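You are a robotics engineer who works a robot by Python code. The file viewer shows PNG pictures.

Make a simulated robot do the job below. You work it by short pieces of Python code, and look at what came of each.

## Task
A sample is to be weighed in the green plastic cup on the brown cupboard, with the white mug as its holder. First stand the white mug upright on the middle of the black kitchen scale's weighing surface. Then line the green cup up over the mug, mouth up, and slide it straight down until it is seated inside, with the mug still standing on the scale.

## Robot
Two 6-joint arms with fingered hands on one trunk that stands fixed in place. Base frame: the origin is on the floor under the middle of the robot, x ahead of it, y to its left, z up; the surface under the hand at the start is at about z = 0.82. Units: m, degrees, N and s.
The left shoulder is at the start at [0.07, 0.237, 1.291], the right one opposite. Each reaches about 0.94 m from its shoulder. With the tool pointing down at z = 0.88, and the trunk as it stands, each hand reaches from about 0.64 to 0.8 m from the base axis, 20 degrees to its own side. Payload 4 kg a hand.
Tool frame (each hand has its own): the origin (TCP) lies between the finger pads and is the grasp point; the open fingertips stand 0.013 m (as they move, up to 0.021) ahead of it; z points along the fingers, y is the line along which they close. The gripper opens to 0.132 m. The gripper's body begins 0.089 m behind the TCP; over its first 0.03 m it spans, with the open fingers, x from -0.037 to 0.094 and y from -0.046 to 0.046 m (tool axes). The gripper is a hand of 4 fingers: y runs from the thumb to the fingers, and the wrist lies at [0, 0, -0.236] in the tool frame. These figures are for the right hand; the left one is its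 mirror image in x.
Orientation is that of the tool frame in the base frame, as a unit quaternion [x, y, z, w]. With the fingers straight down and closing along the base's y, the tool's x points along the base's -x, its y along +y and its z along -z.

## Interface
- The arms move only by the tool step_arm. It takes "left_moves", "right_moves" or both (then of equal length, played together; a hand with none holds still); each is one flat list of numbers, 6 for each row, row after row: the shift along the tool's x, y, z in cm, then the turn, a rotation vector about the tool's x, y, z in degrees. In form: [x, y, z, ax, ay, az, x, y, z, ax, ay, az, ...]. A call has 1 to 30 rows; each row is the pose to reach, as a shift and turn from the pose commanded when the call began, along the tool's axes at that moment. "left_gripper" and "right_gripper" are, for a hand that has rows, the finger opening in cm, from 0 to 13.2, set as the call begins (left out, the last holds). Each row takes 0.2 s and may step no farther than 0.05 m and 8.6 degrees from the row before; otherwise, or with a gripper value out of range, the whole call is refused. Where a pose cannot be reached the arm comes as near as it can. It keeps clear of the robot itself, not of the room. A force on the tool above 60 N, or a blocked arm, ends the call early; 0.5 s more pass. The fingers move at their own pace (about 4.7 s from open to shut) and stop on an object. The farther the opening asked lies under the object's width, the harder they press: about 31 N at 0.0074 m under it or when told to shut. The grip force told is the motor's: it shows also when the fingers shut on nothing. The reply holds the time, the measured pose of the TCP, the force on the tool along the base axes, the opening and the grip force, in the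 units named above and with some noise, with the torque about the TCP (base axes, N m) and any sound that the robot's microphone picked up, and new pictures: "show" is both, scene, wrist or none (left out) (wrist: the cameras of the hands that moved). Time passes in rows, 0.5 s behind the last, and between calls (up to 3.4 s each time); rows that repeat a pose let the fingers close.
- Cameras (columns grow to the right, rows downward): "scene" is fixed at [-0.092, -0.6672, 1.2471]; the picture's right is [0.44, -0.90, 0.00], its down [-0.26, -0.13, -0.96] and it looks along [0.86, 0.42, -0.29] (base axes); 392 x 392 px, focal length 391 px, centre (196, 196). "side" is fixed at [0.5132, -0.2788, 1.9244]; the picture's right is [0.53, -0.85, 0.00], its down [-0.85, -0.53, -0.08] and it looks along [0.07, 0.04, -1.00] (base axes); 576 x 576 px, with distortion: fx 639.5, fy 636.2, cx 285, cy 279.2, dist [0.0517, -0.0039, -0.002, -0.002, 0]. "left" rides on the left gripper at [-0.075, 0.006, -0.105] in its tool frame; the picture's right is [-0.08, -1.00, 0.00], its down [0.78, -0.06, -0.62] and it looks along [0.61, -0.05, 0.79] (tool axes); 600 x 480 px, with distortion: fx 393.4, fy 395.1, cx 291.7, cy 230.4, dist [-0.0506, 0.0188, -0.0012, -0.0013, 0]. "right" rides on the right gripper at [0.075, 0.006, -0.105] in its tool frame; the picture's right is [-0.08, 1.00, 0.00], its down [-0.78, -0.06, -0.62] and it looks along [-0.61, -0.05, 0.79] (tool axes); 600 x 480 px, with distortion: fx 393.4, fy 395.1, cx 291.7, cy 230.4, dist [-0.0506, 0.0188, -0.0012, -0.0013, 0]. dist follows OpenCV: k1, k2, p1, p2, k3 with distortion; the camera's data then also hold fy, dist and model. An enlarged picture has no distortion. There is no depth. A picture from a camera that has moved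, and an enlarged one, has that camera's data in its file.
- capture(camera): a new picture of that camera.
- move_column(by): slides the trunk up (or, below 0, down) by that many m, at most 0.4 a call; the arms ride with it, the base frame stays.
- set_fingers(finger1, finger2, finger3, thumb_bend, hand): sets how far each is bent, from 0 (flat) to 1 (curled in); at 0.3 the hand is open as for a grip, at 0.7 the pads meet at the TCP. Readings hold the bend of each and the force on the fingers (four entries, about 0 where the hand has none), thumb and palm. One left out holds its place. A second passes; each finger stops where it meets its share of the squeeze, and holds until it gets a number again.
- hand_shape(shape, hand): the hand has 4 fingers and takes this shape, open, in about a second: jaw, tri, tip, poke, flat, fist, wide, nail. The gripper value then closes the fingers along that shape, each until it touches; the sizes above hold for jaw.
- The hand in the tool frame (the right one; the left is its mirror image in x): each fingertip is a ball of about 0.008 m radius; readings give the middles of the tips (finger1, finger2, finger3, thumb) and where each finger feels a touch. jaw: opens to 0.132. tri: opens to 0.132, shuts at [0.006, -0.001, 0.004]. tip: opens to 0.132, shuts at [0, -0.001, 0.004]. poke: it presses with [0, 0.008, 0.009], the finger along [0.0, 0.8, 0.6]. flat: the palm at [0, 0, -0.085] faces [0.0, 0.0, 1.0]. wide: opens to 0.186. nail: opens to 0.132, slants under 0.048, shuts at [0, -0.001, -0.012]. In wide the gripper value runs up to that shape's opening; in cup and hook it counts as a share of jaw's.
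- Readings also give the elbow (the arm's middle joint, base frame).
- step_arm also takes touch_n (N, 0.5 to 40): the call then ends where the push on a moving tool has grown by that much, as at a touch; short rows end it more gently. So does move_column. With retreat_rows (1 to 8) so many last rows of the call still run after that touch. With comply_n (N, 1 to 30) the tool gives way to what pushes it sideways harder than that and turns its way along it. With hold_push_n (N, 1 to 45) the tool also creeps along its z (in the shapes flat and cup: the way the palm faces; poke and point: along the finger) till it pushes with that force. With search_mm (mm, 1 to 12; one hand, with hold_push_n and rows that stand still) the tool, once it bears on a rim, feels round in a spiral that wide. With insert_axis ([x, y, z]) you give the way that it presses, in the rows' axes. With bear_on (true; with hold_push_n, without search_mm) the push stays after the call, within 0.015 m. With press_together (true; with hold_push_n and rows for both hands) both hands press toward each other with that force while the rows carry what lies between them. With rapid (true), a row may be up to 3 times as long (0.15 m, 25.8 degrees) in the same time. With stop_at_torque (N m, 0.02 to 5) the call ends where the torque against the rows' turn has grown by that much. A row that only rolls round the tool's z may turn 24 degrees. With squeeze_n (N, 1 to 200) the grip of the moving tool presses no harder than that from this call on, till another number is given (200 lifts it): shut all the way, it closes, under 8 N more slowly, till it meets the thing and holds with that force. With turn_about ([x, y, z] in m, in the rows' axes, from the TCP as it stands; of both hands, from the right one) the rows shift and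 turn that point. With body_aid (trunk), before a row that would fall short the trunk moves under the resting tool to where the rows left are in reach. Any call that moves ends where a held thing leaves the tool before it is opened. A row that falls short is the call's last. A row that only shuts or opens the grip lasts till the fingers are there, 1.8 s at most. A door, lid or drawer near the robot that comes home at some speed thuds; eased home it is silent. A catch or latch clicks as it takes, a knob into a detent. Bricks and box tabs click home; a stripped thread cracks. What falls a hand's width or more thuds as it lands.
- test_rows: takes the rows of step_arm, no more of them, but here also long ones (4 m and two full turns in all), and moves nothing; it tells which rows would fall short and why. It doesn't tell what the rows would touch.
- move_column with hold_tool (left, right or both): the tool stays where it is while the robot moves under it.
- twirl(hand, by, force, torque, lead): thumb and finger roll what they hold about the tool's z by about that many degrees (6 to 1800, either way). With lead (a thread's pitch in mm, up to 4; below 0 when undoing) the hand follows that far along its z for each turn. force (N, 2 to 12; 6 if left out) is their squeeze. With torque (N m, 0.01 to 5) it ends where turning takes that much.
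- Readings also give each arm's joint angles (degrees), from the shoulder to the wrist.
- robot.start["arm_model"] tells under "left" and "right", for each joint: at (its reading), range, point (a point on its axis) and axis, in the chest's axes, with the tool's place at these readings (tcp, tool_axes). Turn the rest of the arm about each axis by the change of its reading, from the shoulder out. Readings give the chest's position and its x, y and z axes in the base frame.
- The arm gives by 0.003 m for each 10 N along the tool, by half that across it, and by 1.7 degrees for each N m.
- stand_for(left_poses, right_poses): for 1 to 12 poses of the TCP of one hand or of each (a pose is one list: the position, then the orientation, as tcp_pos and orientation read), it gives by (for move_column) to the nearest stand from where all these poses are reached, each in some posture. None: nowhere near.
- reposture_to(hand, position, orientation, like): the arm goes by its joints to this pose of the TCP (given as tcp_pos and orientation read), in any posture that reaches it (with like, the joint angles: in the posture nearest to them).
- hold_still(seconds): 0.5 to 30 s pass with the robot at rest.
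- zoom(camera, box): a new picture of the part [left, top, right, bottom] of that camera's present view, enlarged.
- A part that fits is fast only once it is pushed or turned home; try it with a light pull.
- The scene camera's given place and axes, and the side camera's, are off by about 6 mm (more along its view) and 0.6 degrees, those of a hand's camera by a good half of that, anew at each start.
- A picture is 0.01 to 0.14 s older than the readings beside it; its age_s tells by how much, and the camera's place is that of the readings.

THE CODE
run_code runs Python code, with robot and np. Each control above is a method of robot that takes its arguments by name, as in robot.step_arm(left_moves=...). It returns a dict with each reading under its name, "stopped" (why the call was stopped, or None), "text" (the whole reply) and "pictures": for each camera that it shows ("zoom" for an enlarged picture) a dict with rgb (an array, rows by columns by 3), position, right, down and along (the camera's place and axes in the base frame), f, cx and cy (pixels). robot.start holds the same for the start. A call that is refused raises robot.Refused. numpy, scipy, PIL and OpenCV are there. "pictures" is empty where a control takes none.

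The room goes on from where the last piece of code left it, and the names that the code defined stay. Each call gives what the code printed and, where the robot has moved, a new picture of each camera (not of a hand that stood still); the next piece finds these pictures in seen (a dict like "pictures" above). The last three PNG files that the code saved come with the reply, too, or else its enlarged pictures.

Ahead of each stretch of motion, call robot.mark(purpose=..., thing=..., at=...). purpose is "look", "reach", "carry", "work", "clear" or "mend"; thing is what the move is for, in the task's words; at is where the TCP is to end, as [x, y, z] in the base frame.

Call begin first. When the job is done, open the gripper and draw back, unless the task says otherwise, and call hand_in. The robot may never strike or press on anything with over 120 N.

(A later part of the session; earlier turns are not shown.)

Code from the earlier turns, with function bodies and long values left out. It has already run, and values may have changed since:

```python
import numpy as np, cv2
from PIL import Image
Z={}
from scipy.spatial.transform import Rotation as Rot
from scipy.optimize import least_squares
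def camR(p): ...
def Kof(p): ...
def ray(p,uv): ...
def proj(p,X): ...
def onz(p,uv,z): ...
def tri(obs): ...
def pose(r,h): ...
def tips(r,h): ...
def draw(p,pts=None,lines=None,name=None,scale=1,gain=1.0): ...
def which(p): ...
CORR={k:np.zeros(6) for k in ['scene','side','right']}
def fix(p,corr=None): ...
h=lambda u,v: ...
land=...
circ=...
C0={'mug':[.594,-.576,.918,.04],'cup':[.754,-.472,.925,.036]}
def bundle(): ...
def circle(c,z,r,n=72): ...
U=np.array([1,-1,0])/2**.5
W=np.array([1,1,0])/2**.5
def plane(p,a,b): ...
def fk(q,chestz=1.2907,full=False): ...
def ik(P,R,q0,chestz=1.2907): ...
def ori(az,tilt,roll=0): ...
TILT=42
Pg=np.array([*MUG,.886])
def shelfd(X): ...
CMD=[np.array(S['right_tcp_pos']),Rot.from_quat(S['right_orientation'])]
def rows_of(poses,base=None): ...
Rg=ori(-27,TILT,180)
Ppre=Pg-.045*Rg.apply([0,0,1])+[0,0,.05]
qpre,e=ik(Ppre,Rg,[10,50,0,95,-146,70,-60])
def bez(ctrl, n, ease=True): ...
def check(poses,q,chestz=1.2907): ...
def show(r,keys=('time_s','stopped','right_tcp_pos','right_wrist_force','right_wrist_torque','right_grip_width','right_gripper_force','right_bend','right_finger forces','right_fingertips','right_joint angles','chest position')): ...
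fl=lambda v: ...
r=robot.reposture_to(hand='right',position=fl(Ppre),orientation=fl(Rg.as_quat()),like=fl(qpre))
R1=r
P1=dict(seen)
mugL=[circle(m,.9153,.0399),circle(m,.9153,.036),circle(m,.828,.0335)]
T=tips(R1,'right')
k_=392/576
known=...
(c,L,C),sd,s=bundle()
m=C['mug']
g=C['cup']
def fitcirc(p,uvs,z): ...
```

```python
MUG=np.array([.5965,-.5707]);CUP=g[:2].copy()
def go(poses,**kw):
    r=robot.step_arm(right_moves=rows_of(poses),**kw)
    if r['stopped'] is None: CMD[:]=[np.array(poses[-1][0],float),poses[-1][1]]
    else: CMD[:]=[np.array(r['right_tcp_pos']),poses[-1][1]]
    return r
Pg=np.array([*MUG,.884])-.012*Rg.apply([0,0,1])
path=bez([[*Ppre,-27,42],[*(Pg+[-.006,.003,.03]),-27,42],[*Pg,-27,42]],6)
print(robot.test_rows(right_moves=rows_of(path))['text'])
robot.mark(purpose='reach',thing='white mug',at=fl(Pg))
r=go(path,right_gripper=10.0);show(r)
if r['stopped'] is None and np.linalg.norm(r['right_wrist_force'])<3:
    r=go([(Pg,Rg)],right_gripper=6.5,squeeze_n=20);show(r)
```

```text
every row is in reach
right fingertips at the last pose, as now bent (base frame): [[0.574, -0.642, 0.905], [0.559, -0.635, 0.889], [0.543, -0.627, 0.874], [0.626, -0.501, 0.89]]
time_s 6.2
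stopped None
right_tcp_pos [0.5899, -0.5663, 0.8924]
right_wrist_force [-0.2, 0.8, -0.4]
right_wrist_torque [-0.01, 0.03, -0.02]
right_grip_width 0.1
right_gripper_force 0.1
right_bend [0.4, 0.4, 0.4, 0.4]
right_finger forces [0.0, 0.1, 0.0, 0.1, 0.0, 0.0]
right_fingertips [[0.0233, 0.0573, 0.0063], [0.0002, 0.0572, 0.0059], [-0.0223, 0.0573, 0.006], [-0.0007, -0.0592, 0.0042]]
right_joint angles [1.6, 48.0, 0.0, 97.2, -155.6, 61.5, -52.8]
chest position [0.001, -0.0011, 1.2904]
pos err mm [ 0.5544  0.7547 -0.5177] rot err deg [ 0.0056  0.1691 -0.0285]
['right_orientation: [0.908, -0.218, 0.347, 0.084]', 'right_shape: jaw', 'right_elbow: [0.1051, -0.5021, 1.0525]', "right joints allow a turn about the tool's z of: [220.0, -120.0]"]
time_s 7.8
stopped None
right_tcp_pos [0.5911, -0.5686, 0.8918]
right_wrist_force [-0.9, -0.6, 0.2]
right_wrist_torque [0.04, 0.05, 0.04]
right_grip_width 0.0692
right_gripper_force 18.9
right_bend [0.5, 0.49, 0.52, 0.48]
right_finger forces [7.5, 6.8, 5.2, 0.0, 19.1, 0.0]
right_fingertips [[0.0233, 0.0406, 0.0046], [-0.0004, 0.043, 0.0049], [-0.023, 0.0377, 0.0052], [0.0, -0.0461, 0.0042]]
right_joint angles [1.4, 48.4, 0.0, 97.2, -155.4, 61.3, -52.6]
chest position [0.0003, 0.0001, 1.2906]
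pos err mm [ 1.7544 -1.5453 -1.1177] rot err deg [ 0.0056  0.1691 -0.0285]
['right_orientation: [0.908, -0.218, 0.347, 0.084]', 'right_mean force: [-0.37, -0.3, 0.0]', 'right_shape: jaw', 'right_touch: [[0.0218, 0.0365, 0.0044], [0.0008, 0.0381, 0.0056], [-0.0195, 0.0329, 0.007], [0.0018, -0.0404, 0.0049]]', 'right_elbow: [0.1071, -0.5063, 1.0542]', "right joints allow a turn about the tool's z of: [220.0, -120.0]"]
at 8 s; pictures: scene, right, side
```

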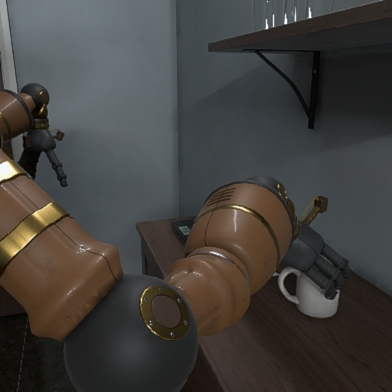

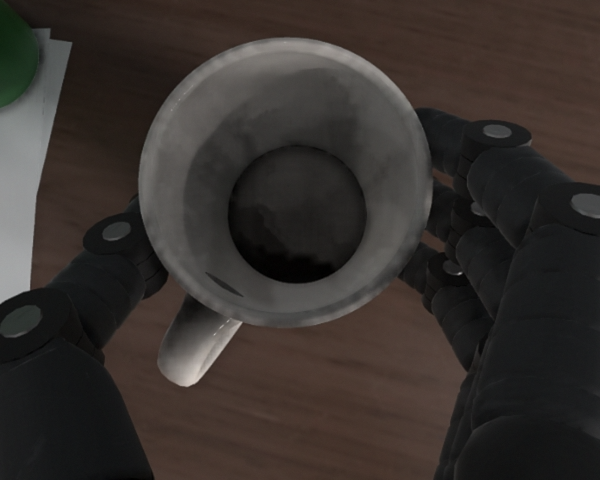

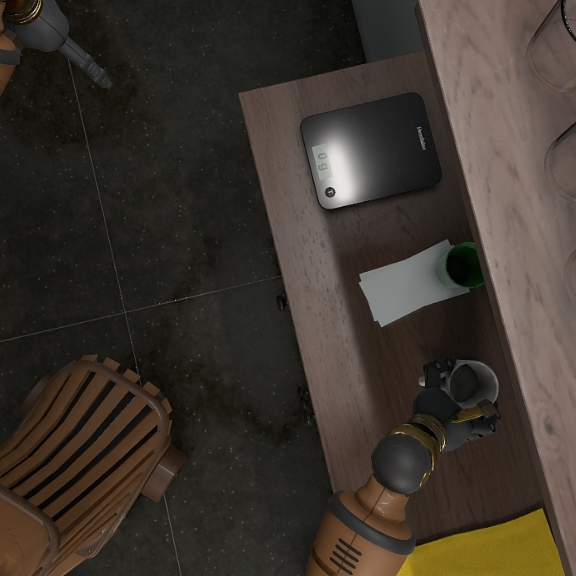

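```python
R2=r;P2=dict(seen)
p=fix(seen['right'])
print('rim',fitcirc(p,[(139,185),(288,37),(433,182),(287,327)],.9158),'floor',fitcirc(p,[(228,214),(297,145),(367,214),(298,283)],.8285))
q=fix(Z['side_scale'])
E={nm:onz(q,uv,.8386) for nm,uv in dict(top1=(90,153),top2=(415,76),r1=(467,108),r2=(531,345),b1=(500,392),b2=(165,468),l1=(115,440),l2=(54,195),d2=(136,248)).items()}
for k,v in E.items(): print(k,round(v@U,4),round(v@W,4))
uc=np.mean([E[k]@U for k in('r1','r2','l1','l2')]);wc=np.mean([E[k]@W for k in('top1','top2','b1','b2')])
SC0=(uc*U+wc*W)[:2];print(SC0)
SC=SC0+.006*U[:2]
draw(q,pts=[[*SC0,.8386]],lines=[circle(SC,.8386,.0375)],gain=2,name='a.png')
```

```text
rim (array([ 0.5972, -0.5704]), np.float64(0.038524548653872996)) floor (array([ 0.5973, -0.5709]), np.float64(0.033457125445121715))
top1 0.6923 0.5228
top2 0.8639 0.5237
r1 0.8856 0.5012
r2 0.8865 0.3739
b1 0.8651 0.3541
b2 0.691 0.3553
l1 0.6698 0.3751
l2 0.6693 0.5057
d2 0.7035 0.4691
[ 0.8604 -0.2396]
at 8 s; pictures: a.png
```

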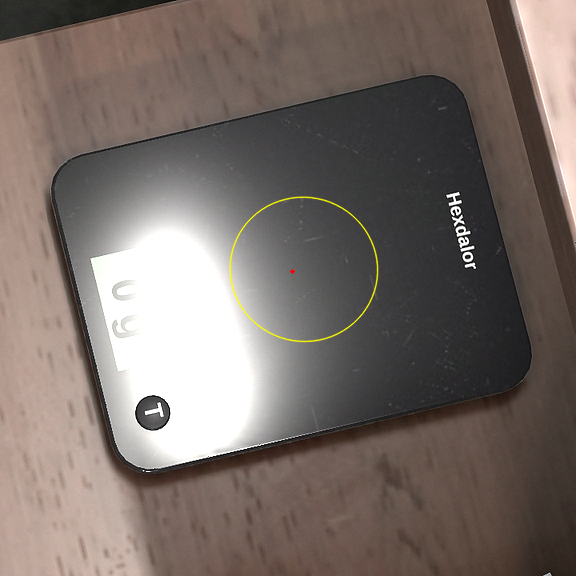

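```python
Z['r_mug3']=robot.zoom(camera='right',box=[86,22,486,342])['pictures']['zoom']
from scipy.ndimage import map_coordinates, gaussian_filter
def edgepts(p,c,z,r,angs,span=.004,chan=None,sign=-1):
    im=p['rgb'].astype(float);im=im.mean(2) if chan is None else chan(im)
    im=gaussian_filter(im,.7);q=fix(p);out=[]
    for a in np.radians(angs):
        rr=np.linspace(r-span,r+span,161);X=np.c_[c[0]+rr*np.cos(a),c[1]+rr*np.sin(a),np.full(len(rr),z)]
        uv=proj(q,X);v=map_coordinates(im,[uv[:,1],uv[:,0]],order=3,mode='nearest');d=sign*np.gradient(v);i=np.argmax(d);out.append(tuple(uv[i]))
    return out
angs=[a for a in range(0,360,15) if not 95<a<140]
for k in ['r_mug2','r_mug3','si_mug']:
    e=edgepts(Z[k],MUG,.9158,.0395,angs,.003);cc,rr=fitcirc(fix(Z[k]),e,.9158)
    X=np.array([onz(fix(Z[k]),uv,.9158)[:2] for uv in e]);print(k,Z[k]['position'],Z[k]['f'],cc,rr,(1000*(np.linalg.norm(X-cc,axis=1)-rr)).round(1))
for p in (P1['right'],P2['right']):
    e=edgepts(p,MUG,.9158,.0395,angs,.003);print(fitcirc(fix(p),e,.9158))
draw(fix(Z['r_mug3']),lines=[circle(MUG,.9158,.0397)],scale=2,gain=1.8,name='a.png')
```

```text
r_mug2 [ 0.553  -0.5577  1.097 ] 972.8 [ 0.5967 -0.5705] 0.03943809474642433 [-0.1  0.   0.1  0.1  0.1  0.1 -0.  -0.2  0.3 -0.3 -0.1 -0.1  0.1  0.1
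  0.1  0.1  0.1 -0.  -0.1 -0.1 -0.1]
r_mug3 [ 0.5745 -0.5666  1.019 ] 577.7 [ 0.5973 -0.5702] 0.038592757578614426 [-0.2 -0.   0.   0.1  0.1  0.2  0.2 -0.1 -0.1 -0.  -0.8  0.2  0.2  0.2
  0.2  0.2  0.1 -0.  -0.1 -0.2 -0.2]
si_mug [ 0.5132 -0.2788  1.9244] 3830.4 [ 0.5957 -0.5711] 0.03959537195979495 [-1.3  0.7  0.9  2.7 -1.5 -1.5 -1.6 -0.   2.3 -0.  -0.3 -0.2 -0.2 -0.1
 -0.2 -0.1 -0.1 -0.1  0.   0.1  0.3]
(array([ 0.5967, -0.5705]), np.float64(0.0393952019072031))
(array([ 0.5971, -0.5702]), np.float64(0.03870488671499217))
at 8 s; pictures: a.png
```

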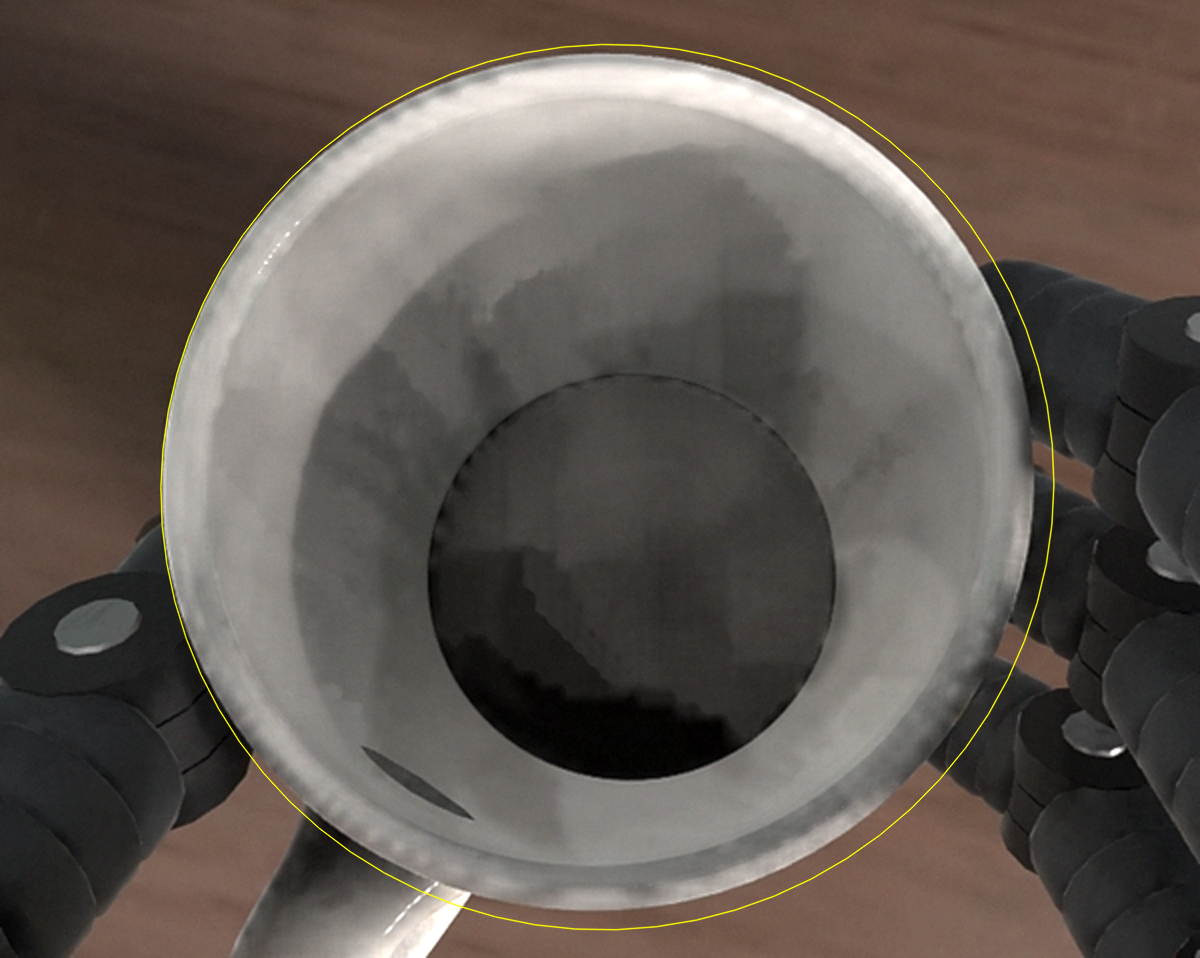

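```python
AZS=22;Rs=ori(AZS,TILT,180)
off_tool=Rg.inv().apply(np.array([.5968,-.5706,.8205])-Pg)   # mug's foot in the tool frame
Pset=np.array([*SC,.8386])-Rs.apply(off_tool);print(Pset)
carry=bez([[*Pg,-27,42],[*Pg[:2],.965,-27,42],[.62,-.50,1.025,-20,42],[.71,-.34,1.03,5,42],[.83,-.26,1.0,AZS,42],[*Pset[:2],.97,AZS,42],[*Pset[:2],Pset[2]+.014,AZS,42]],20)
t=robot.test_rows(right_moves=rows_of(carry+[(Pset-[0,0,.005],Rs)]))['text'];print(t)
if t.startswith('every row'):
    robot.mark(purpose='carry',thing='white mug',at=fl(Pset))
    r=go(carry);show(r)
```

```text
[ 0.8571 -0.2471  0.911 ]
every row is in reach
right fingertips at the last pose, as now bent (base frame): [[0.891, -0.278, 0.918], [0.876, -0.286, 0.902], [0.859, -0.288, 0.887], [0.842, -0.203, 0.903]]
time_s 13.1
stopped None
right_tcp_pos [0.8568, -0.2483, 0.9263]
right_wrist_force [-0.2, 1.2, -2.5]
right_wrist_torque [-0.04, 0.01, -0.02]
right_grip_width 0.0668
right_gripper_force 10.0
right_bend [0.49, 0.5, 0.55, 0.48]
right_finger forces [5.9, 2.8, 0.0, 0.1, 8.6, 0.0]
right_fingertips [[0.0239, 0.0417, 0.0058], [0.0007, 0.0419, 0.0046], [-0.0232, 0.0324, 0.0049], [0.0001, -0.0451, 0.0041]]
right_joint angles [51.5, 6.4, 0.0, 45.1, -155.9, 59.6, -120.8]
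chest position [0.0007, 0.0003, 1.2906]
pos err mm [-0.2629 -1.202   1.2823] rot err deg [-0.0753  0.2037 -0.0273]
['right_orientation: [0.917, 0.178, 0.35, -0.068]', 'right_shape: jaw', 'right_touch: [[0.0222, 0.0376, 0.0059], [0.0013, 0.0355, 0.0063], -, [0.002, -0.0389, 0.004]]', 'right_elbow: [0.368, -0.2769, 1.0909]', "right joints allow a turn about the tool's z of: [290.0, -50.0]"]
at 13 s; pictures: scene, right, side
```

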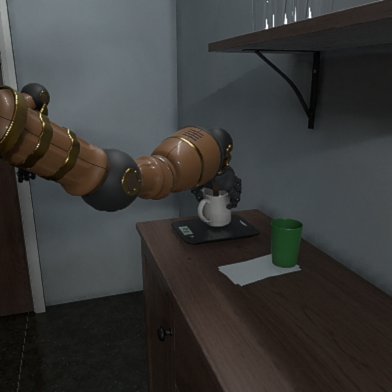

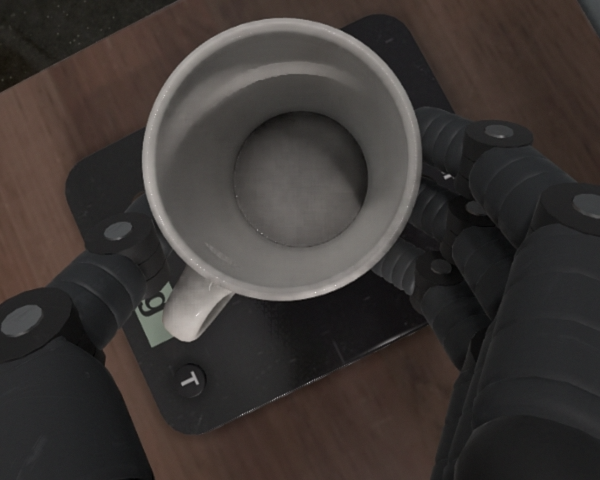

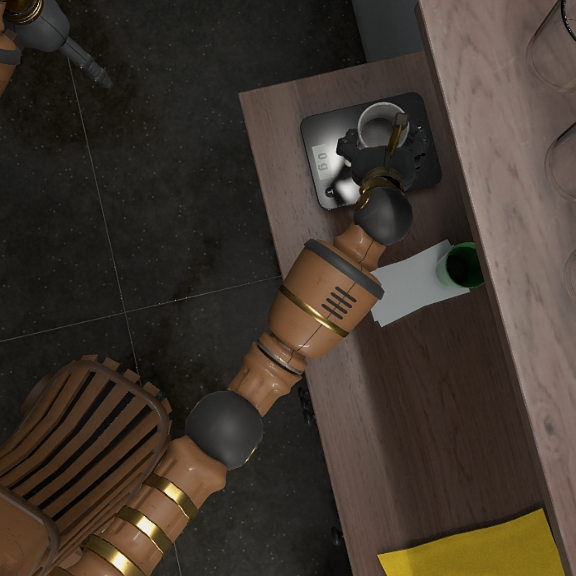

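```python
R3=r;P3=dict(seen)
def circ3d(p,uvs,R,n=(0,0,1)):
    n=np.array(n,float);rs=[ray(p,uv) for uv in uvs]
    def f(c): return [np.linalg.norm(o+v*((c-o)@n)/(v@n)-c)-R for o,v in rs]
    return least_squares(f,rs[0][0]+.14*np.mean([v for o,v in rs],0),x_scale=.01).x
def mugpose(p,rim,flo):
    n=np.array([0,0,1.])
    for i in range(5):
        a=circ3d(p,rim,.0397,n);b=circ3d(p,flo,.0338,n);n=(a-b)/np.linalg.norm(a-b)
    return a,b,n
print(mugpose(fix(P2['right']),[(139,185),(288,37),(433,182),(287,327)],[(228,214),(297,145),(367,214),(298,283)]))
a,b,n=mugpose(fix(P3['right']),[(142,165),(281,17),(422,165),(282,301)],[(233,179),(300,111),(368,179),(301,247)])
print(a,b,n,np.degrees(np.arccos(n[2])),'foot',a-.095*n,SC)
z=robot.zoom(camera='scene',box=[180,175,255,250]);print(z['time_s'],z['right_gripper_force'],z['right_fingertips'])
draw(fix(z['pictures']['zoom']),pts=[a,b],lines=[circle(SC,.8386,.0375)],scale=2,gain=2,name='a.png')
```

```text
(array([ 0.5979, -0.5704,  0.9128]), array([ 0.5976, -0.5709,  0.8266]), array([0.0046, 0.0053, 1.    ]))
[ 0.8686 -0.2412  0.9415] [ 0.8809 -0.2409  0.8555] [-0.1414 -0.0027  0.9899] 8.13109670979831 foot [ 0.8821 -0.2409  0.8475] [ 0.8646 -0.2438]
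Traceback (most recent call last):
  File "code22", line 15, in <module>
    z=robot.zoom(camera='scene',box=[180,175,255,250]);print(z['time_s'],z['right_gripper_force'],z['right_fingertips'])
                                                             ~^^^^^^^^^^
KeyError: 'time_s'
at 13 s; pictures: 052_zoom.png
```

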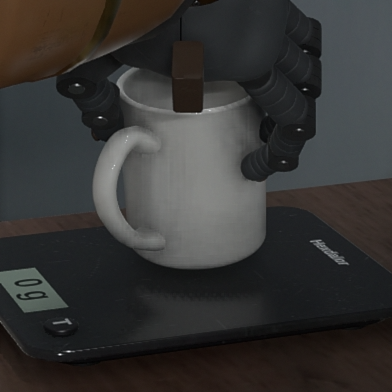

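```python
def tcp_of(p,R): return np.array(p['position'])-R.apply([.075,.006,-.105])
Pc=tcp_of(P3['right'],Rs);print(Pc,CMD[0])
foot=a-.0945*n-Pc
ax=np.cross(n,[0,0,1]);rv=ax/np.linalg.norm(ax)*np.arccos(n[2])
f0=CMD[0]+foot;f1=np.array([*SC,.8386+.007]);print(f0)
path=[]
for s_ in (.2,.55,.85,1):
    Rc=Rot.from_rotvec(rv*s_);path.append((f0+(f1-f0)*s_-Rc.apply(foot),Rc*Rs))
Pu,Ru=path[-1]
down=[(Pu-[0,0,d],Ru) for d in np.arange(.002,.0141,.002)]
t=robot.test_rows(right_moves=rows_of(path+down))['text'];print(t)
check([path[-1],down[-1]],R3['right_joint angles'])
if t.startswith('every row'):
    robot.mark(purpose='carry',thing='white mug',at=fl(Pu-[0,0,.007]))
    r=go(path+down,touch_n=2.5);show(r)
```

```text
[ 0.8569 -0.2487  0.9237] [ 0.8571 -0.2471  0.925 ]
[ 0.8821 -0.2393  0.8493]
every row is in reach
right fingertips at the last pose, as now bent (base frame): [[0.887, -0.282, 0.916], [0.869, -0.289, 0.904], [0.847, -0.287, 0.891], [0.836, -0.209, 0.909]]
[ 0.8505 -0.2514  0.9241] [  58.    6.    0.   35. -158.   64. -120.] e 0.0000 shelf 0.142 cupd 0.236
[ 0.8505 -0.2514  0.9101] [  59.    6.    0.   32. -157.   62. -121.] e 0.0000 shelf 0.156 cupd 0.236
time_s 15.5
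stopped stopped in row 10 (right hand): the force on the tool changed by as much as was asked; the commanded pose now lies on the row's line, as far along as the tool got
right_tcp_pos [0.851, -0.2514, 0.9165]
right_wrist_force [-0.3, -0.2, -2.9]
right_wrist_torque [-0.06, 0.03, 0.02]
right_grip_width 0.0665
right_gripper_force 8.4
right_bend [0.49, 0.5, 0.55, 0.48]
right_finger forces [5.7, 2.9, 0.1, 0.0, 8.4, 0.0]
right_fingertips [[0.0239, 0.0417, 0.0058], [-0.0001, 0.0412, 0.005], [-0.0232, 0.0324, 0.0049], [-0.0001, -0.0462, 0.0037]]
right_joint angles [58.0, 6.4, 0.0, 34.4, -157.5, 63.6, -120.1]
chest position [0.0007, 0.0003, 1.2906]
pos err mm [0. 0. 0.] rot err deg [ 0.0468  0.2305 -0.1299]
['right_orientation: [0.94, 0.172, 0.284, -0.08]', 'right_shape: jaw', 'right_touch: [[0.0223, 0.0368, 0.0051], [0.0007, 0.0352, 0.0063], -, [0.0022, -0.0382, 0.0042]]', 'right_elbow: [0.3893, -0.2783, 1.1272]', "right joints allow a turn about the tool's z of: [290.0, -50.0]", "stopped in row 10 (right hand): the force on the tool changed by as much as was asked; the commanded pose now lies on the row's line, as far along as the tool got"]
at 16 s; pictures: scene, right, side
```

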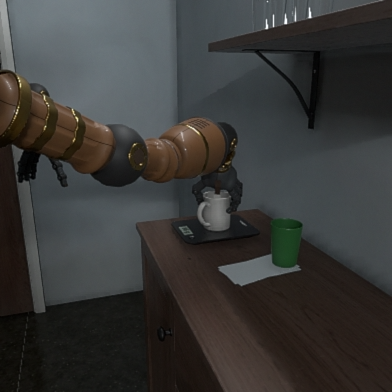

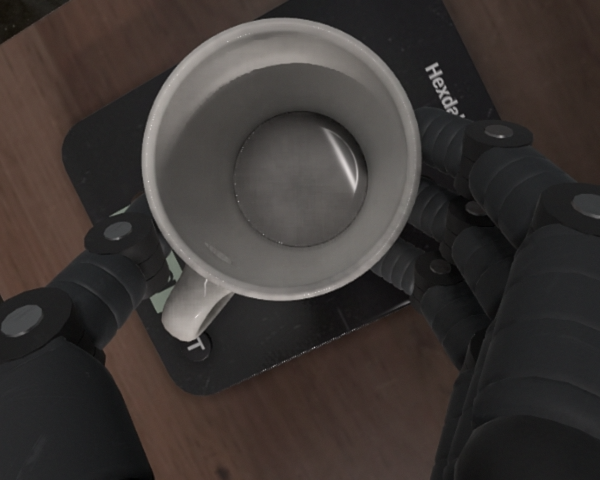

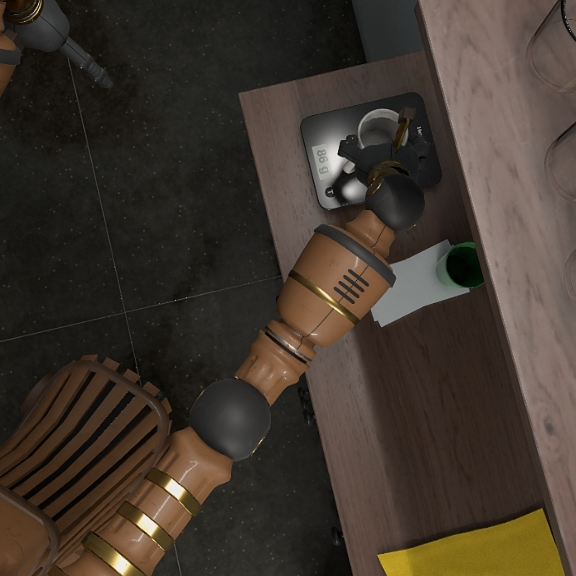

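```python
print(mugpose(fix(seen['right']),[(142,165),(281,17),(422,165),(282,301)],[(233,179),(300,111),(368,179),(301,247)]))
CMD[0]=np.array([Pu[0],Pu[1],.9165])
robot.mark(purpose='clear',thing='white mug',at=fl(CMD[0]))
r=robot.hand_shape(shape='tip',hand='right');show(r)
```

```text
(array([ 0.8638, -0.2443,  0.9318]), array([ 0.8636, -0.244 ,  0.8449]), array([ 0.0021, -0.0028,  1.    ]))
time_s 16.4
stopped None
right_tcp_pos [0.8498, -0.2526, 0.9165]
right_wrist_force [0.2, -0.4, 0.1]
right_wrist_torque [0.0, -0.02, -0.02]
right_grip_width 0.1314
right_gripper_force 0.1
right_bend [0.07, 0.3, 0.07, 0.32]
right_finger forces [0.0, 0.0, 0.0, 0.0, 0.0, 0.1]
right_fingertips [[0.0222, 0.0966, -0.0068], [0.0002, 0.0739, 0.005], [-0.023, 0.0955, -0.007], [-0.0003, -0.0733, 0.0047]]
right_joint angles [58.0, 6.4, 0.0, 34.3, -157.4, 63.4, -120.2]
chest position [0.0003, 0.0003, 1.2906]
pos err mm [-0.7097 -1.2369  0.    ] rot err deg [ 0.0629 -0.0266 -0.0207]
['right_orientation: [0.939, 0.173, 0.286, -0.08]', 'right_shape: tip', 'right_elbow: [0.3883, -0.2782, 1.1286]']
at 16 s; pictures: scene, right, side
```

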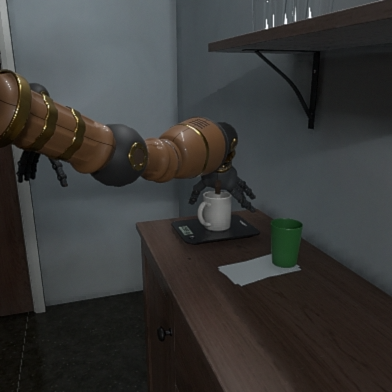

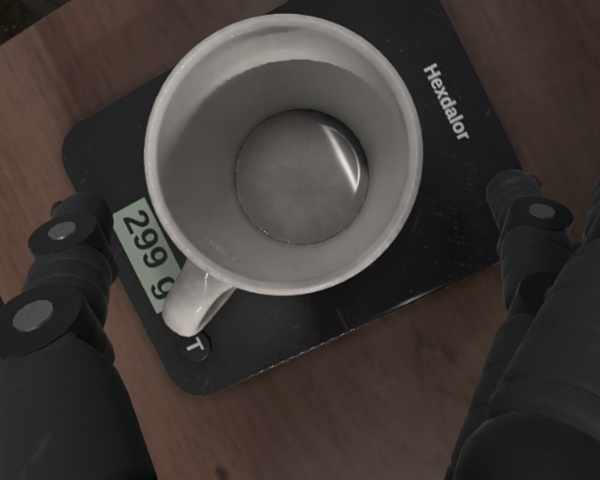

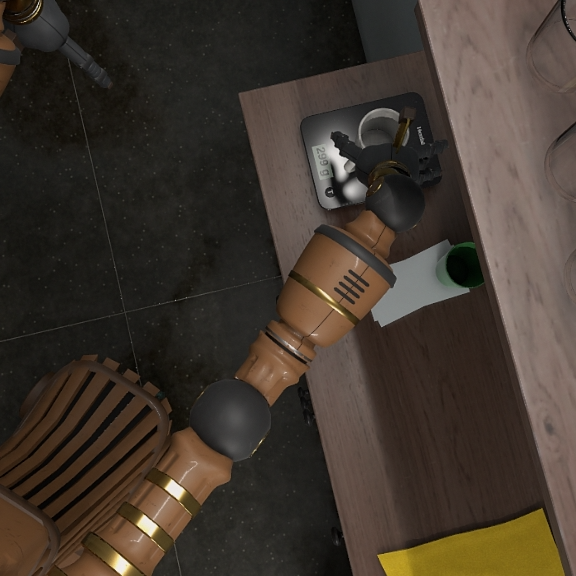

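```python
R4=r;P4=dict(seen)
e=edgepts(P4['right'],[.8645,-.2445],.932,.0395,[a for a in range(0,360,15) if not 145<a<190],.003)
a4=circ3d(fix(P4['right']),e,.0397);print('mug rim',a4,'by commanded pose',a4+CMD[0]-tcp_of(P4['right'],Ru))
MUG2a=a4.copy();MUG2b=a4+CMD[0]-tcp_of(P4['right'],Ru)
AZC=10;Rc=ori(AZC,TILT,180)
ZTOP=.9225
Pcup=np.array([*CUP,ZTOP-.005])-.005*Rc.apply([0,0,1])
Pcpre=Pcup+[-.004,0,.035]
pp=bez([[*CMD[0],0,0],[*(CMD[0]+[-.008,-.003,.055]),0,0],[.815,-.30,1.0,0,0],[.755,-.44,1.0,0,0],[*(Pcpre+[0,0,.025]),0,0],[*Pcpre,0,0]],14)
from scipy.spatial.transform import Slerp
sl=Slerp([0,1],Rot.concatenate([Ru,Rc]))
path=[(p,sl(.5-.5*np.cos(np.pi*(i+1)/len(pp)))) for i,(p,_) in enumerate(pp)]
check(path+[(Pcup,Rc)],r['right_joint angles'])
TT=np.array(r['right_fingertips'])
def cyl(X,c,R,top): return np.hypot(np.maximum(0,np.linalg.norm(X[:,:2]-c,axis=1)-R),np.maximum(0,X[:,2]-top))
print([ (round(cyl(p+R.apply(TT),a4[:2],.04,.936).min()-.01,3),round(cyl(p+R.apply(TT),CUP,.037,.923).min()-.01,3)) for p,R in path])
t=robot.test_rows(right_moves=rows_of(path+[(Pcup,Rc)]))['text'];print(t)
```

```text
mug rim [ 0.8668 -0.2432  0.9316] by commanded pose [ 0.8665 -0.243   0.9319]
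[ 0.8491 -0.2521  0.9256] [  58.    7.    0.   36. -158.   65. -120.] e 0.0000 shelf 0.141 cupd 0.234
[ 0.8463 -0.2542  0.9396] [  56.    7.    0.   41. -158.   68. -118.] e 0.0000 shelf 0.128 cupd 0.231
[ 0.8413 -0.2598  0.9574] [  55.    7.    0.   47. -158.   71. -116.] e 0.0000 shelf 0.112 cupd 0.224
[ 0.8329 -0.2723  0.9752] [  53.    9.    0.   53. -158.   74. -114.] e 0.0000 shelf 0.096 cupd 0.210
[ 0.8214 -0.293   0.9876] [  50.   11.    0.   59. -156.   77. -113.] e 0.0000 shelf 0.085 cupd 0.186
[ 0.8087 -0.3184  0.9941] [  48.   14.    0.   64. -154.   78. -112.] e 0.0000 shelf 0.080 cupd 0.158
[ 0.7961 -0.3458  0.9974] [  45.   17.    0.   68. -152.   79. -111.] e 0.0000 shelf 0.078 cupd 0.128
[ 0.7839 -0.3736  0.9986] [  43.   21.    0.   70. -149.   78. -110.] e 0.0000 shelf 0.078 cupd 0.098
[ 0.7726 -0.4005  0.9978] [  41.   24.    0.   72. -146.   77. -109.] e 0.0000 shelf 0.081 cupd 0.069
[ 0.7629 -0.4254  0.995 ] [  39.   27.    0.   73. -143.   76. -109.] e 0.0000 shelf 0.085 cupd 0.043
[ 0.7553 -0.4468  0.9894] [  37.   30.    0.   74. -141.   74. -109.] e 0.0000 shelf 0.093 cupd 0.021
[ 0.7507 -0.4618  0.9786] [  36.   31.    0.   73. -139.   71. -110.] e 0.0000 shelf 0.105 cupd 0.008
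[ 0.7492 -0.4673  0.9654] [  35.   32.    0.   72. -139.   69. -110.] e 0.0000 shelf 0.119 cupd 0.007
[ 0.7491 -0.468   0.9562] [  34.   31.    0.   71. -139.   68. -111.] e 0.0000 shelf 0.128 cupd 0.007
[ 0.7531 -0.468   0.9212] [  34.   30.    0.   67. -139.   64. -114.] e 0.0000 shelf 0.163 cupd 0.003
[(np.float64(0.024), np.float64(0.112)), (np.float64(0.024), np.float64(0.108)), (np.float64(0.028), np.float64(0.102)), (np.float64(0.038), np.float64(0.092)), (np.float64(0.048), np.float64(0.078)), (np.float64(0.058), np.float64(0.063)), (np.float64(0.07), np.float64(0.055)), (np.float64(0.086), np.float64(0.055)), (np.float64(0.104), np.float64(0.054)), (np.float64(0.123), np.float64(0.055)), (np.float64(0.139), np.float64(0.055)), (np.float64(0.148), np.float64(0.05)), (np.float64(0.15), np.float64(0.043)), (np.float64(0.149), np.float64(0.037))]
every row is in reach
right fingertips at the last pose, as now bent (base frame): [[0.782, -0.561, 0.942], [0.769, -0.54, 0.918], [0.748, -0.566, 0.911], [0.744, -0.396, 0.918]]
at 16 s; pictures: scene, side
```

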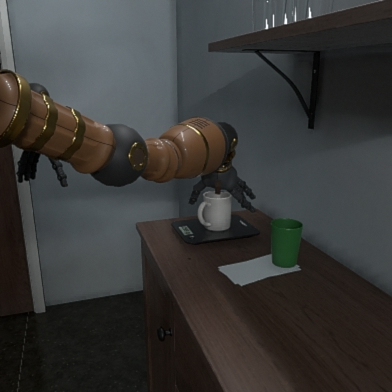

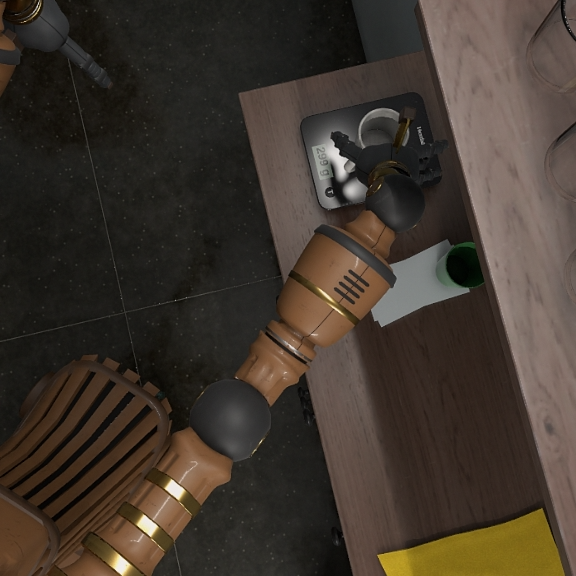

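```python
robot.mark(purpose='reach',thing='green plastic cup',at=fl(Pcup))
r=go(path,right_gripper=11.5);show(r)
R5=r
Z['r_cup2']=robot.zoom(camera='right',box=[140,70,440,310])['pictures']['zoom']
Z['sc_cup2']=robot.zoom(camera='scene',box=[245,180,345,280])['pictures']['zoom']
Z['si_mug2']=robot.zoom(camera='side',box=[295,75,450,230])['pictures']['zoom']
T=tips(r,'right')
draw(fix(Z['r_cup2']),lines=[circle(CUP,.9219,.0368)],scale=2,gain=2,name='a.png')
draw(fix(Z['sc_cup2']),T,lines=[circle(CUP,.9219,.0368)],scale=2,gain=2.5,name='b.png')
draw(fix(Z['si_mug2']),[[*SC0,.8386]],lines=[circle(MUG2b,.9335,.0397)],scale=1.5,gain=1.5,name='c.png')
```

```text
time_s 19.6
stopped None
right_tcp_pos [0.7498, -0.4699, 0.955]
right_wrist_force [0.3, 0.6, 1.0]
right_wrist_torque [0.02, -0.02, 0.03]
right_grip_width 0.1149
right_gripper_force 0.0
right_bend [0.02, 0.35, 0.02, 0.36]
right_finger forces [0.1, 0.0, 0.0, 0.0, 0.0, 0.0]
right_fingertips [[0.023, 0.101, -0.0098], [0.0, 0.0653, 0.0061], [-0.0229, 0.1008, -0.0113], [0.0003, -0.0674, 0.004]]
right_joint angles [33.8, 31.6, 0.0, 71.4, -138.5, 67.9, -110.7]
chest position [0.0002, 0.0002, 1.2906]
pos err mm [ 0.7226 -1.8532 -1.2157] rot err deg [-0.0414 -0.1117  0.0546]
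['right_orientation: [0.93, 0.082, 0.358, -0.031]', 'right_shape: tip', 'right_elbow: [0.2657, -0.4237, 1.055]', "right joints allow a turn about the tool's z of: [280.0, -60.0]"]
at 20 s; pictures: scene, right, side, a.png, b.png, c.png
```

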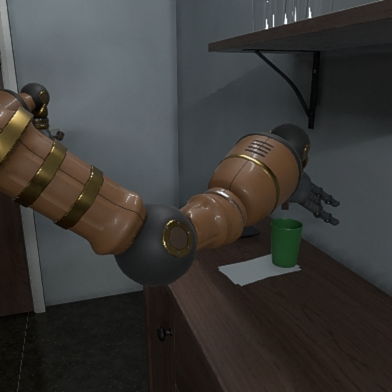

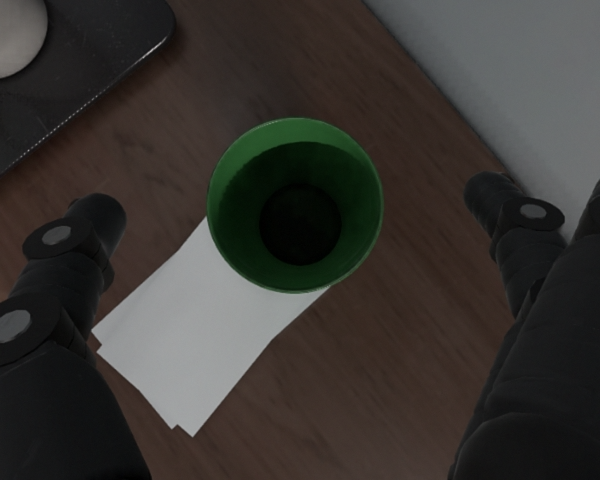

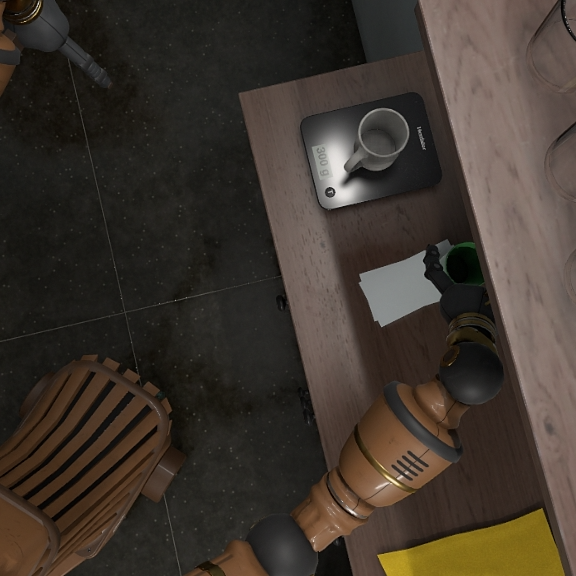

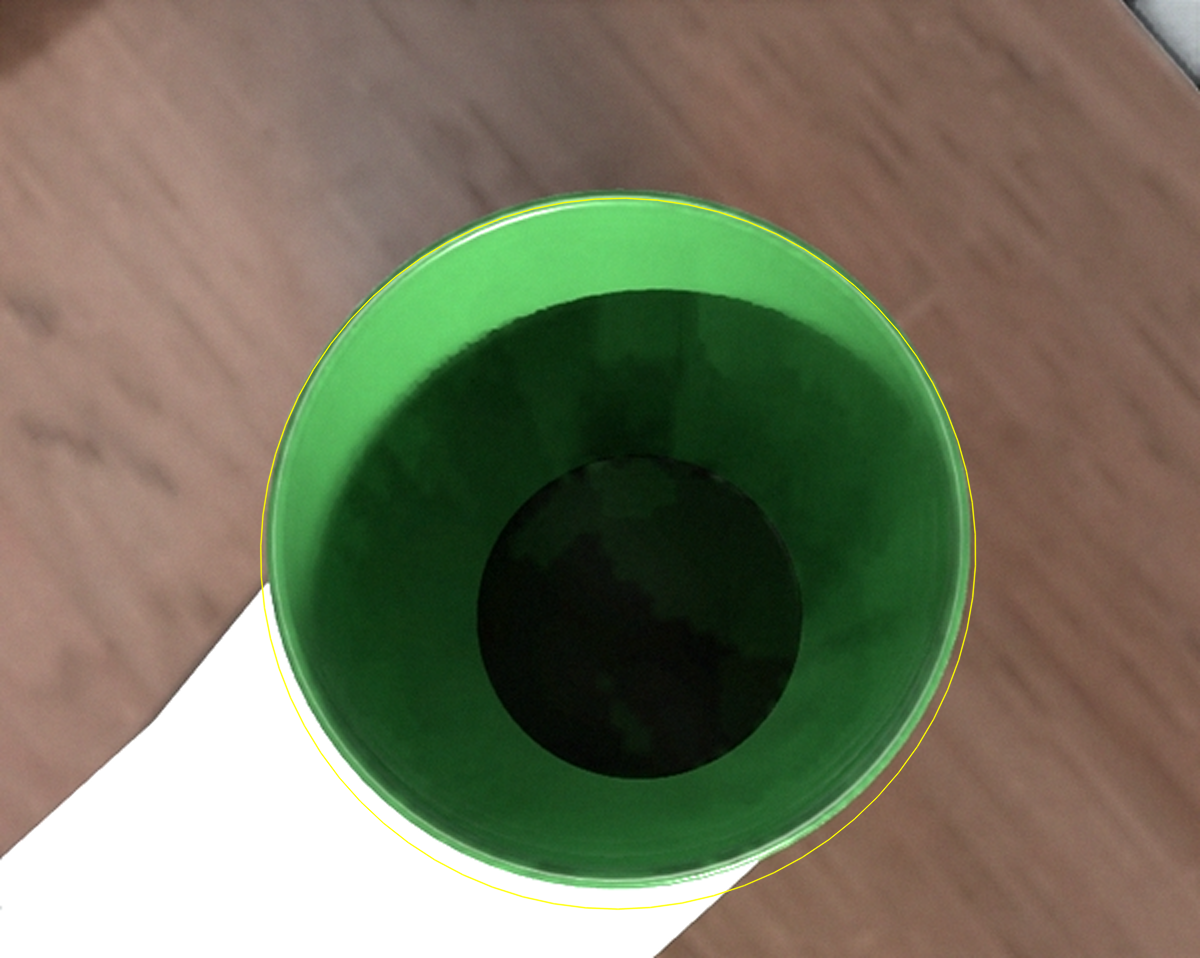

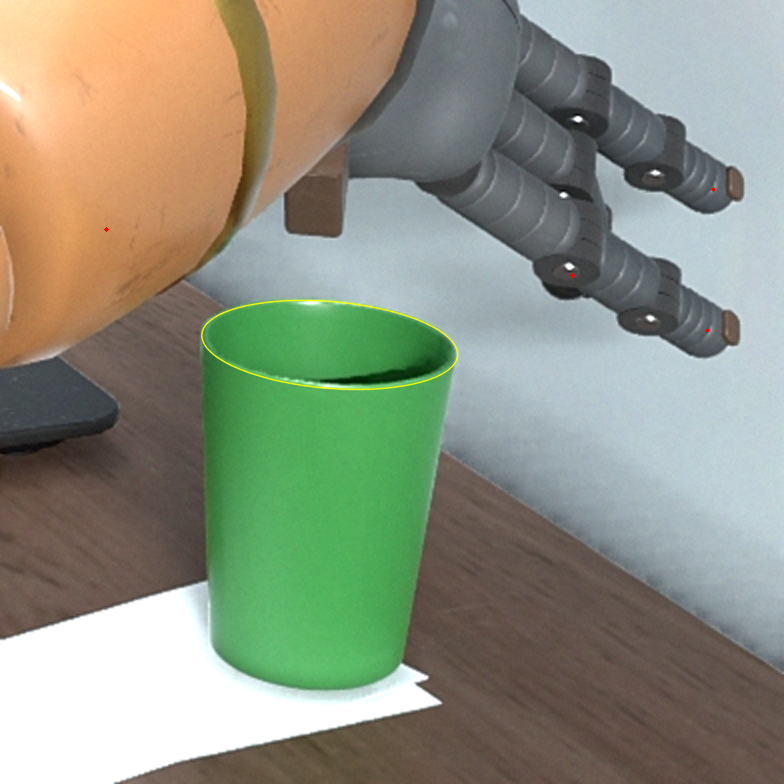

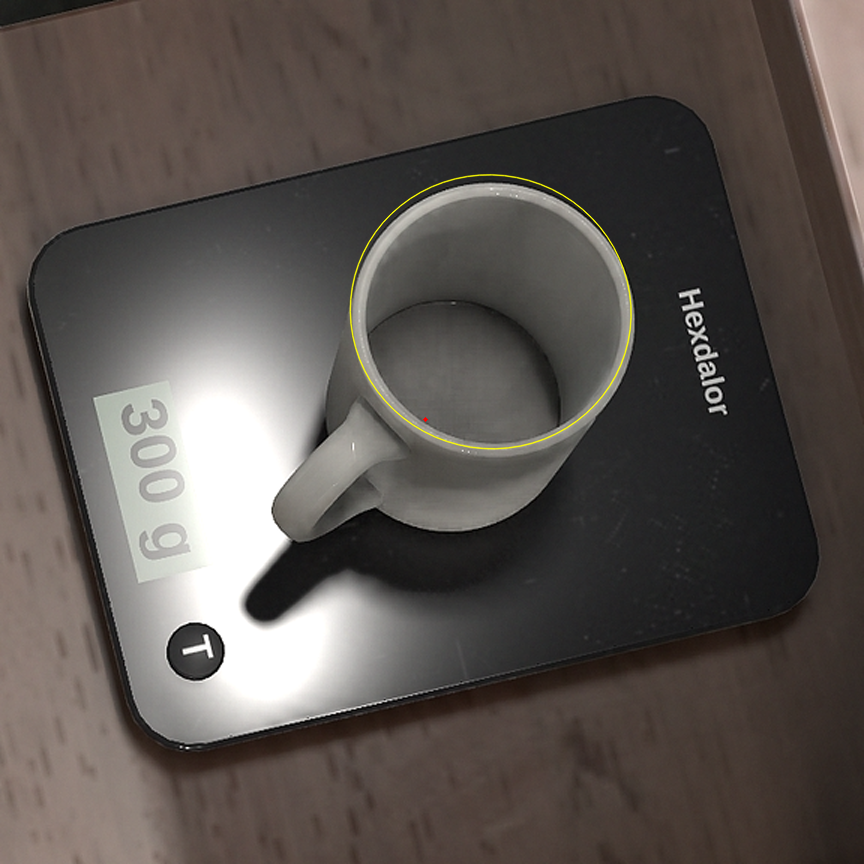

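```python
def smooth(p,Pcmd,R,w=.6):
    q=dict(p);q['position']=np.array(p['position'])+w*(Pcmd-tcp_of(p,R));return q
print('cam-tcp',tcp_of(Z['r_cup2'],Rc),tcp_of(seen['right'],Rc),CMD[0],fk(R5['right_joint angles'])[0])
green=lambda im: im[...,1]-im[...,0]
Z['r_cup2s']=smooth(Z['r_cup2'],Pcpre,Rc)
e=edgepts(Z['r_cup2'],CUP+[.0015,0],.9219,.0362,range(0,360,30),.002,chan=green)
print('cup rim',circ3d(fix(Z['r_cup2s']),e,.0368),circ3d(fix(Z['r_cup2s']),[h(266,545),h(620,188),h(971,540),h(615,888)],.0368))
circ['cup'].append((Z['r_cup2s'],[h(266,545),h(620,188),h(971,540),h(615,888)]))
P5s=smooth(seen['right'],Pcpre,Rc)
land['pa'].append((P5s,(192.5,436.5)));land['pb'].append((P5s,(171.5,429)));land['pd'].append((P5s,(91,330.5)))
land['pc'].append((Z['sc_cup2'],h(442,702)));land['pe'].append((Z['sc_cup2'],h(429,678)))
T=CMD[0]*.6+.4*np.array(R5['right_tcp_pos'])+Rc.apply(np.array(R5['right_fingertips']))
known+=[(Z['sc_cup2'],h(709,185),T[0],.001),(Z['sc_cup2'],h(704,329),T[2],.001)]
P4s=smooth(P4['right'],np.array([Pu[0],Pu[1],.9165]),Ru)
e4=edgepts(P4['right'],[.8665,-.243],.932,.0395,[0,90,210,280],.003)
k15=lambda u,v:((u+.5)/1.5-.5,(v+.5)/1.5-.5)
circ['mug2']=[(P4s,e4),(Z['si_mug2'],[k15(353,318),k15(492,183),k15(634,322),k15(495,458)])];C0['mug2']=[.865,-.244,.933,.0397]
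circ['mug'].append((smooth(Z['r_mug3'],Pg,Rg),[h(163,485),h(600,53),h(1034,478),h(600,910)]))
land['logo'].append((P4s,(447,102)))
(c,L,C),sd,s=bundle();CORR.update(c)
print(s.cost*2,len(s.fun))
for k in c: print(k,c[k][:3],np.degrees(c[k][3:]))
print(L,C,sd[2])
for k in circ:
    for p,uvs in circ[k]: print(k,which(p),fitcirc(fix(p),uvs,C[k][2]))
p=fix(seen['right']);Tt=tcp_of(seen['right'],Rc)+Rc.apply(np.array(R5['right_fingertips']))
draw(p,Tt,scale=2,gain=3,name='a.png')
```

```text
cam-tcp [ 0.7487 -0.4693  0.9541] [ 0.7487 -0.4693  0.9541] [ 0.7491 -0.468   0.9562] [ 0.7479 -0.4697  0.9559]
cup rim [ 0.7584 -0.4665  0.9208] [ 0.7585 -0.4665  0.921 ]
44.361754369275786 209
scene [-0.0074  0.002   0.0016] [-0.0529 -0.4002  0.0114]
side [0.0023 0.0022 0.0017] [ 0.4904 -0.1008  0.1757]
right [-0.0003 -0.0008  0.0015] [ 0.0845  0.0266 -0.3193]
{'T': array([ 0.762 , -0.2164,  0.839 ]), 'logo': array([ 0.9256, -0.3014,  0.8374]), 'pa': array([ 0.6105, -0.4133,  0.8205]), 'pb': array([ 0.6129, -0.3985,  0.8201]), 'pc': array([ 0.7424, -0.5113,  0.8204]), 'pd': array([ 0.6693, -0.3335,  0.8201]), 'pe': array([ 0.7556, -0.5045,  0.8211])} {'mug': array([ 0.5966, -0.5707,  0.9152,  0.0398]), 'cup': array([ 0.7579, -0.4671,  0.9209,  0.0369]), 'mug2': array([ 0.8666, -0.2438,  0.9315,  0.0399])} {'mug': array([0.0004, 0.0003, 0.0007, 0.0002]), 'cup': array([0.0005, 0.0003, 0.0007, 0.0002]), 'mug2': array([0.0006, 0.0005, 0.0016, 0.0004])}
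mug side (array([ 0.597 , -0.5711]), np.float64(0.03961434268428078))
mug right (array([ 0.5961, -0.5706]), np.float64(0.03993205112930306))
mug scene (array([ 0.5973, -0.5705]), np.float64(0.0401946749377772))
mug right (array([ 0.5965, -0.5709]), np.float64(0.03969494560287383))
mug right (array([ 0.5968, -0.5701]), np.float64(0.03952838768123068))
cup side (array([ 0.7576, -0.4676]), np.float64(0.03695312398478939))
cup right (array([ 0.758 , -0.4673]), np.float64(0.03687074349599757))
cup scene (array([ 0.7577, -0.4669]), np.float64(0.0371299276719966))
cup right (array([ 0.7583, -0.4669]), np.float64(0.03693735951428692))
mug2 right (array([ 0.8667, -0.2434]), np.float64(0.03998966681067705))
mug2 side (array([ 0.8664, -0.2442]), np.float64(0.03994934087775793))
at 20 s; pictures: a.png
```

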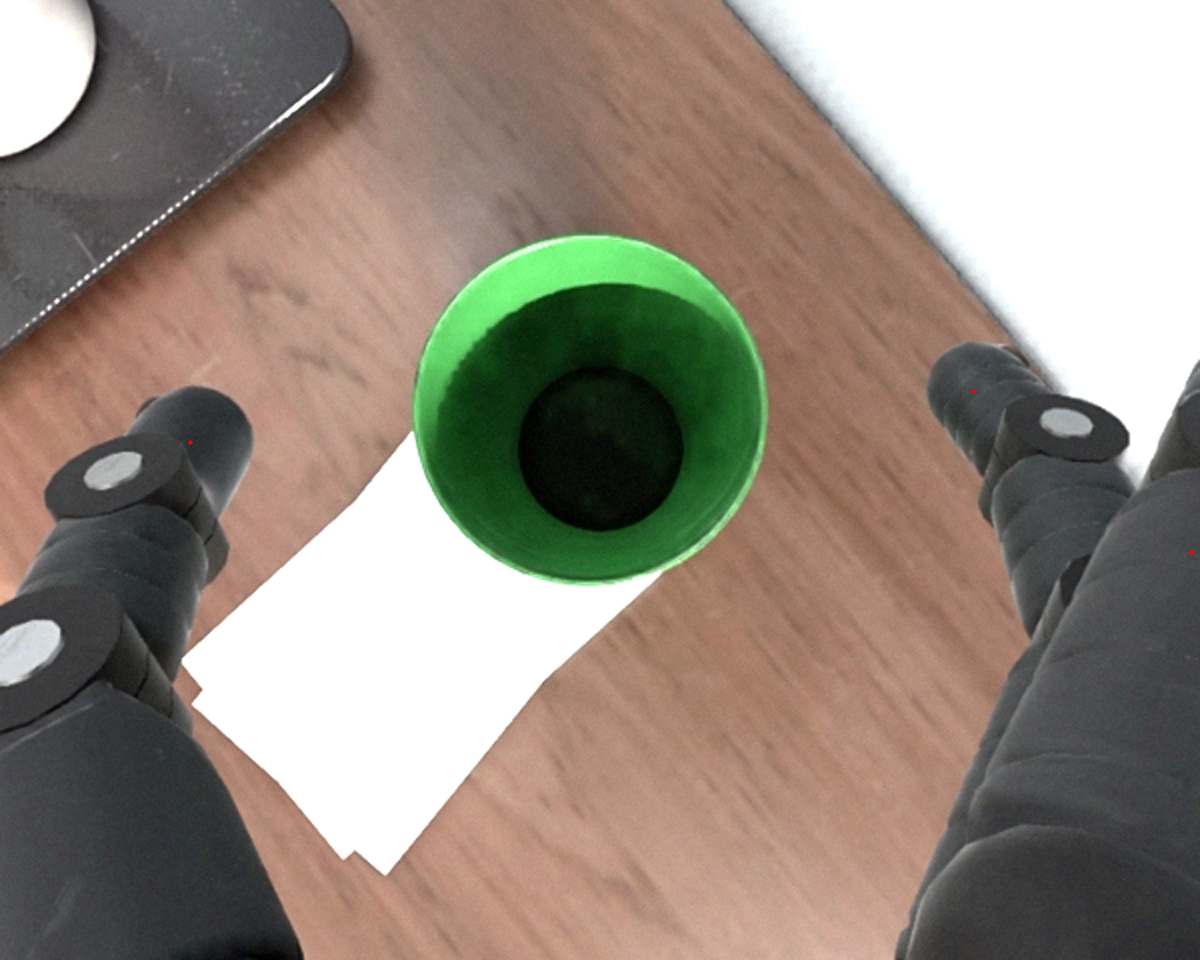

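```python
CUP=np.array([.7584,-.4665])
Pcup=np.array([*CUP,.9170])-.0047*Rc.apply([0,0,1])
path=bez([[*Pcpre,AZC,TILT],[*(Pcup+[0,0,.015]),AZC,TILT],[*Pcup,AZC,TILT]],5)
robot.mark(purpose='reach',thing='green plastic cup',at=fl(Pcup))
r=go(path,right_gripper=8.4);show(r);R6=r
Z['r_cup3']=robot.zoom(camera='right',box=[50,20,550,420])['pictures']['zoom']
Z['sc_cup3']=robot.zoom(camera='scene',box=[250,195,330,275])['pictures']['zoom']
p=Z['r_cup3'];Tt=tcp_of(p,Rc)+Rc.apply(np.array(r['right_fingertips']))
e=edgepts(p,CUP,.921,.0367,range(0,360,20),.003,chan=green);cc=circ3d(fix(p),e,.0369)
print('rim',cc,'tips',Tt[[1,3]],'rim-mid',Rot.from_euler('z',-AZC,degrees=True).apply(cc-Tt[[1,3]].mean(0)))
draw(fix(p),Tt,lines=[circle(cc,cc[2],.0369),Tt[[1,3]]],scale=2,gain=2.5,name='a.png')
draw(fix(Z['sc_cup3']),tips(r,'right'),scale=2,gain=2.5,name='b.png')
```

```text
time_s 21.1
stopped None
right_tcp_pos [0.7535, -0.4676, 0.9211]
right_wrist_force [0.0, 0.4, 0.5]
right_wrist_torque [0.03, 0.02, 0.02]
right_grip_width 0.0815
right_gripper_force 0.0
right_bend [0.04, 0.46, 0.04, 0.46]
right_finger forces [0.0, 0.0, 0.1, 0.1, 0.0, 0.0]
right_fingertips [[0.0227, 0.0986, -0.0086], [0.0001, 0.0469, 0.006], [-0.0241, 0.0985, -0.0079], [0.0002, -0.0517, 0.0047]]
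right_joint angles [33.5, 29.7, 0.0, 67.0, -139.1, 63.8, -113.5]
chest position [0.0001, 0.0003, 1.2906]
pos err mm [-1.8029 -0.5539  0.6072] rot err deg [-0.0414 -0.1117  0.0546]
['right_orientation: [0.93, 0.082, 0.358, -0.031]', 'right_shape: tip', 'right_elbow: [0.2656, -0.4137, 1.0477]', "right joints allow a turn about the tool's z of: [280.0, -50.0]"]
rim [ 0.7563 -0.4668  0.9209] tips [[ 0.765  -0.5127  0.9169]
 [ 0.7471 -0.4158  0.9179]] rim-mid [-0.0003 -0.0026  0.0035]
at 21 s; pictures: scene, right, side, a.png, b.png
```

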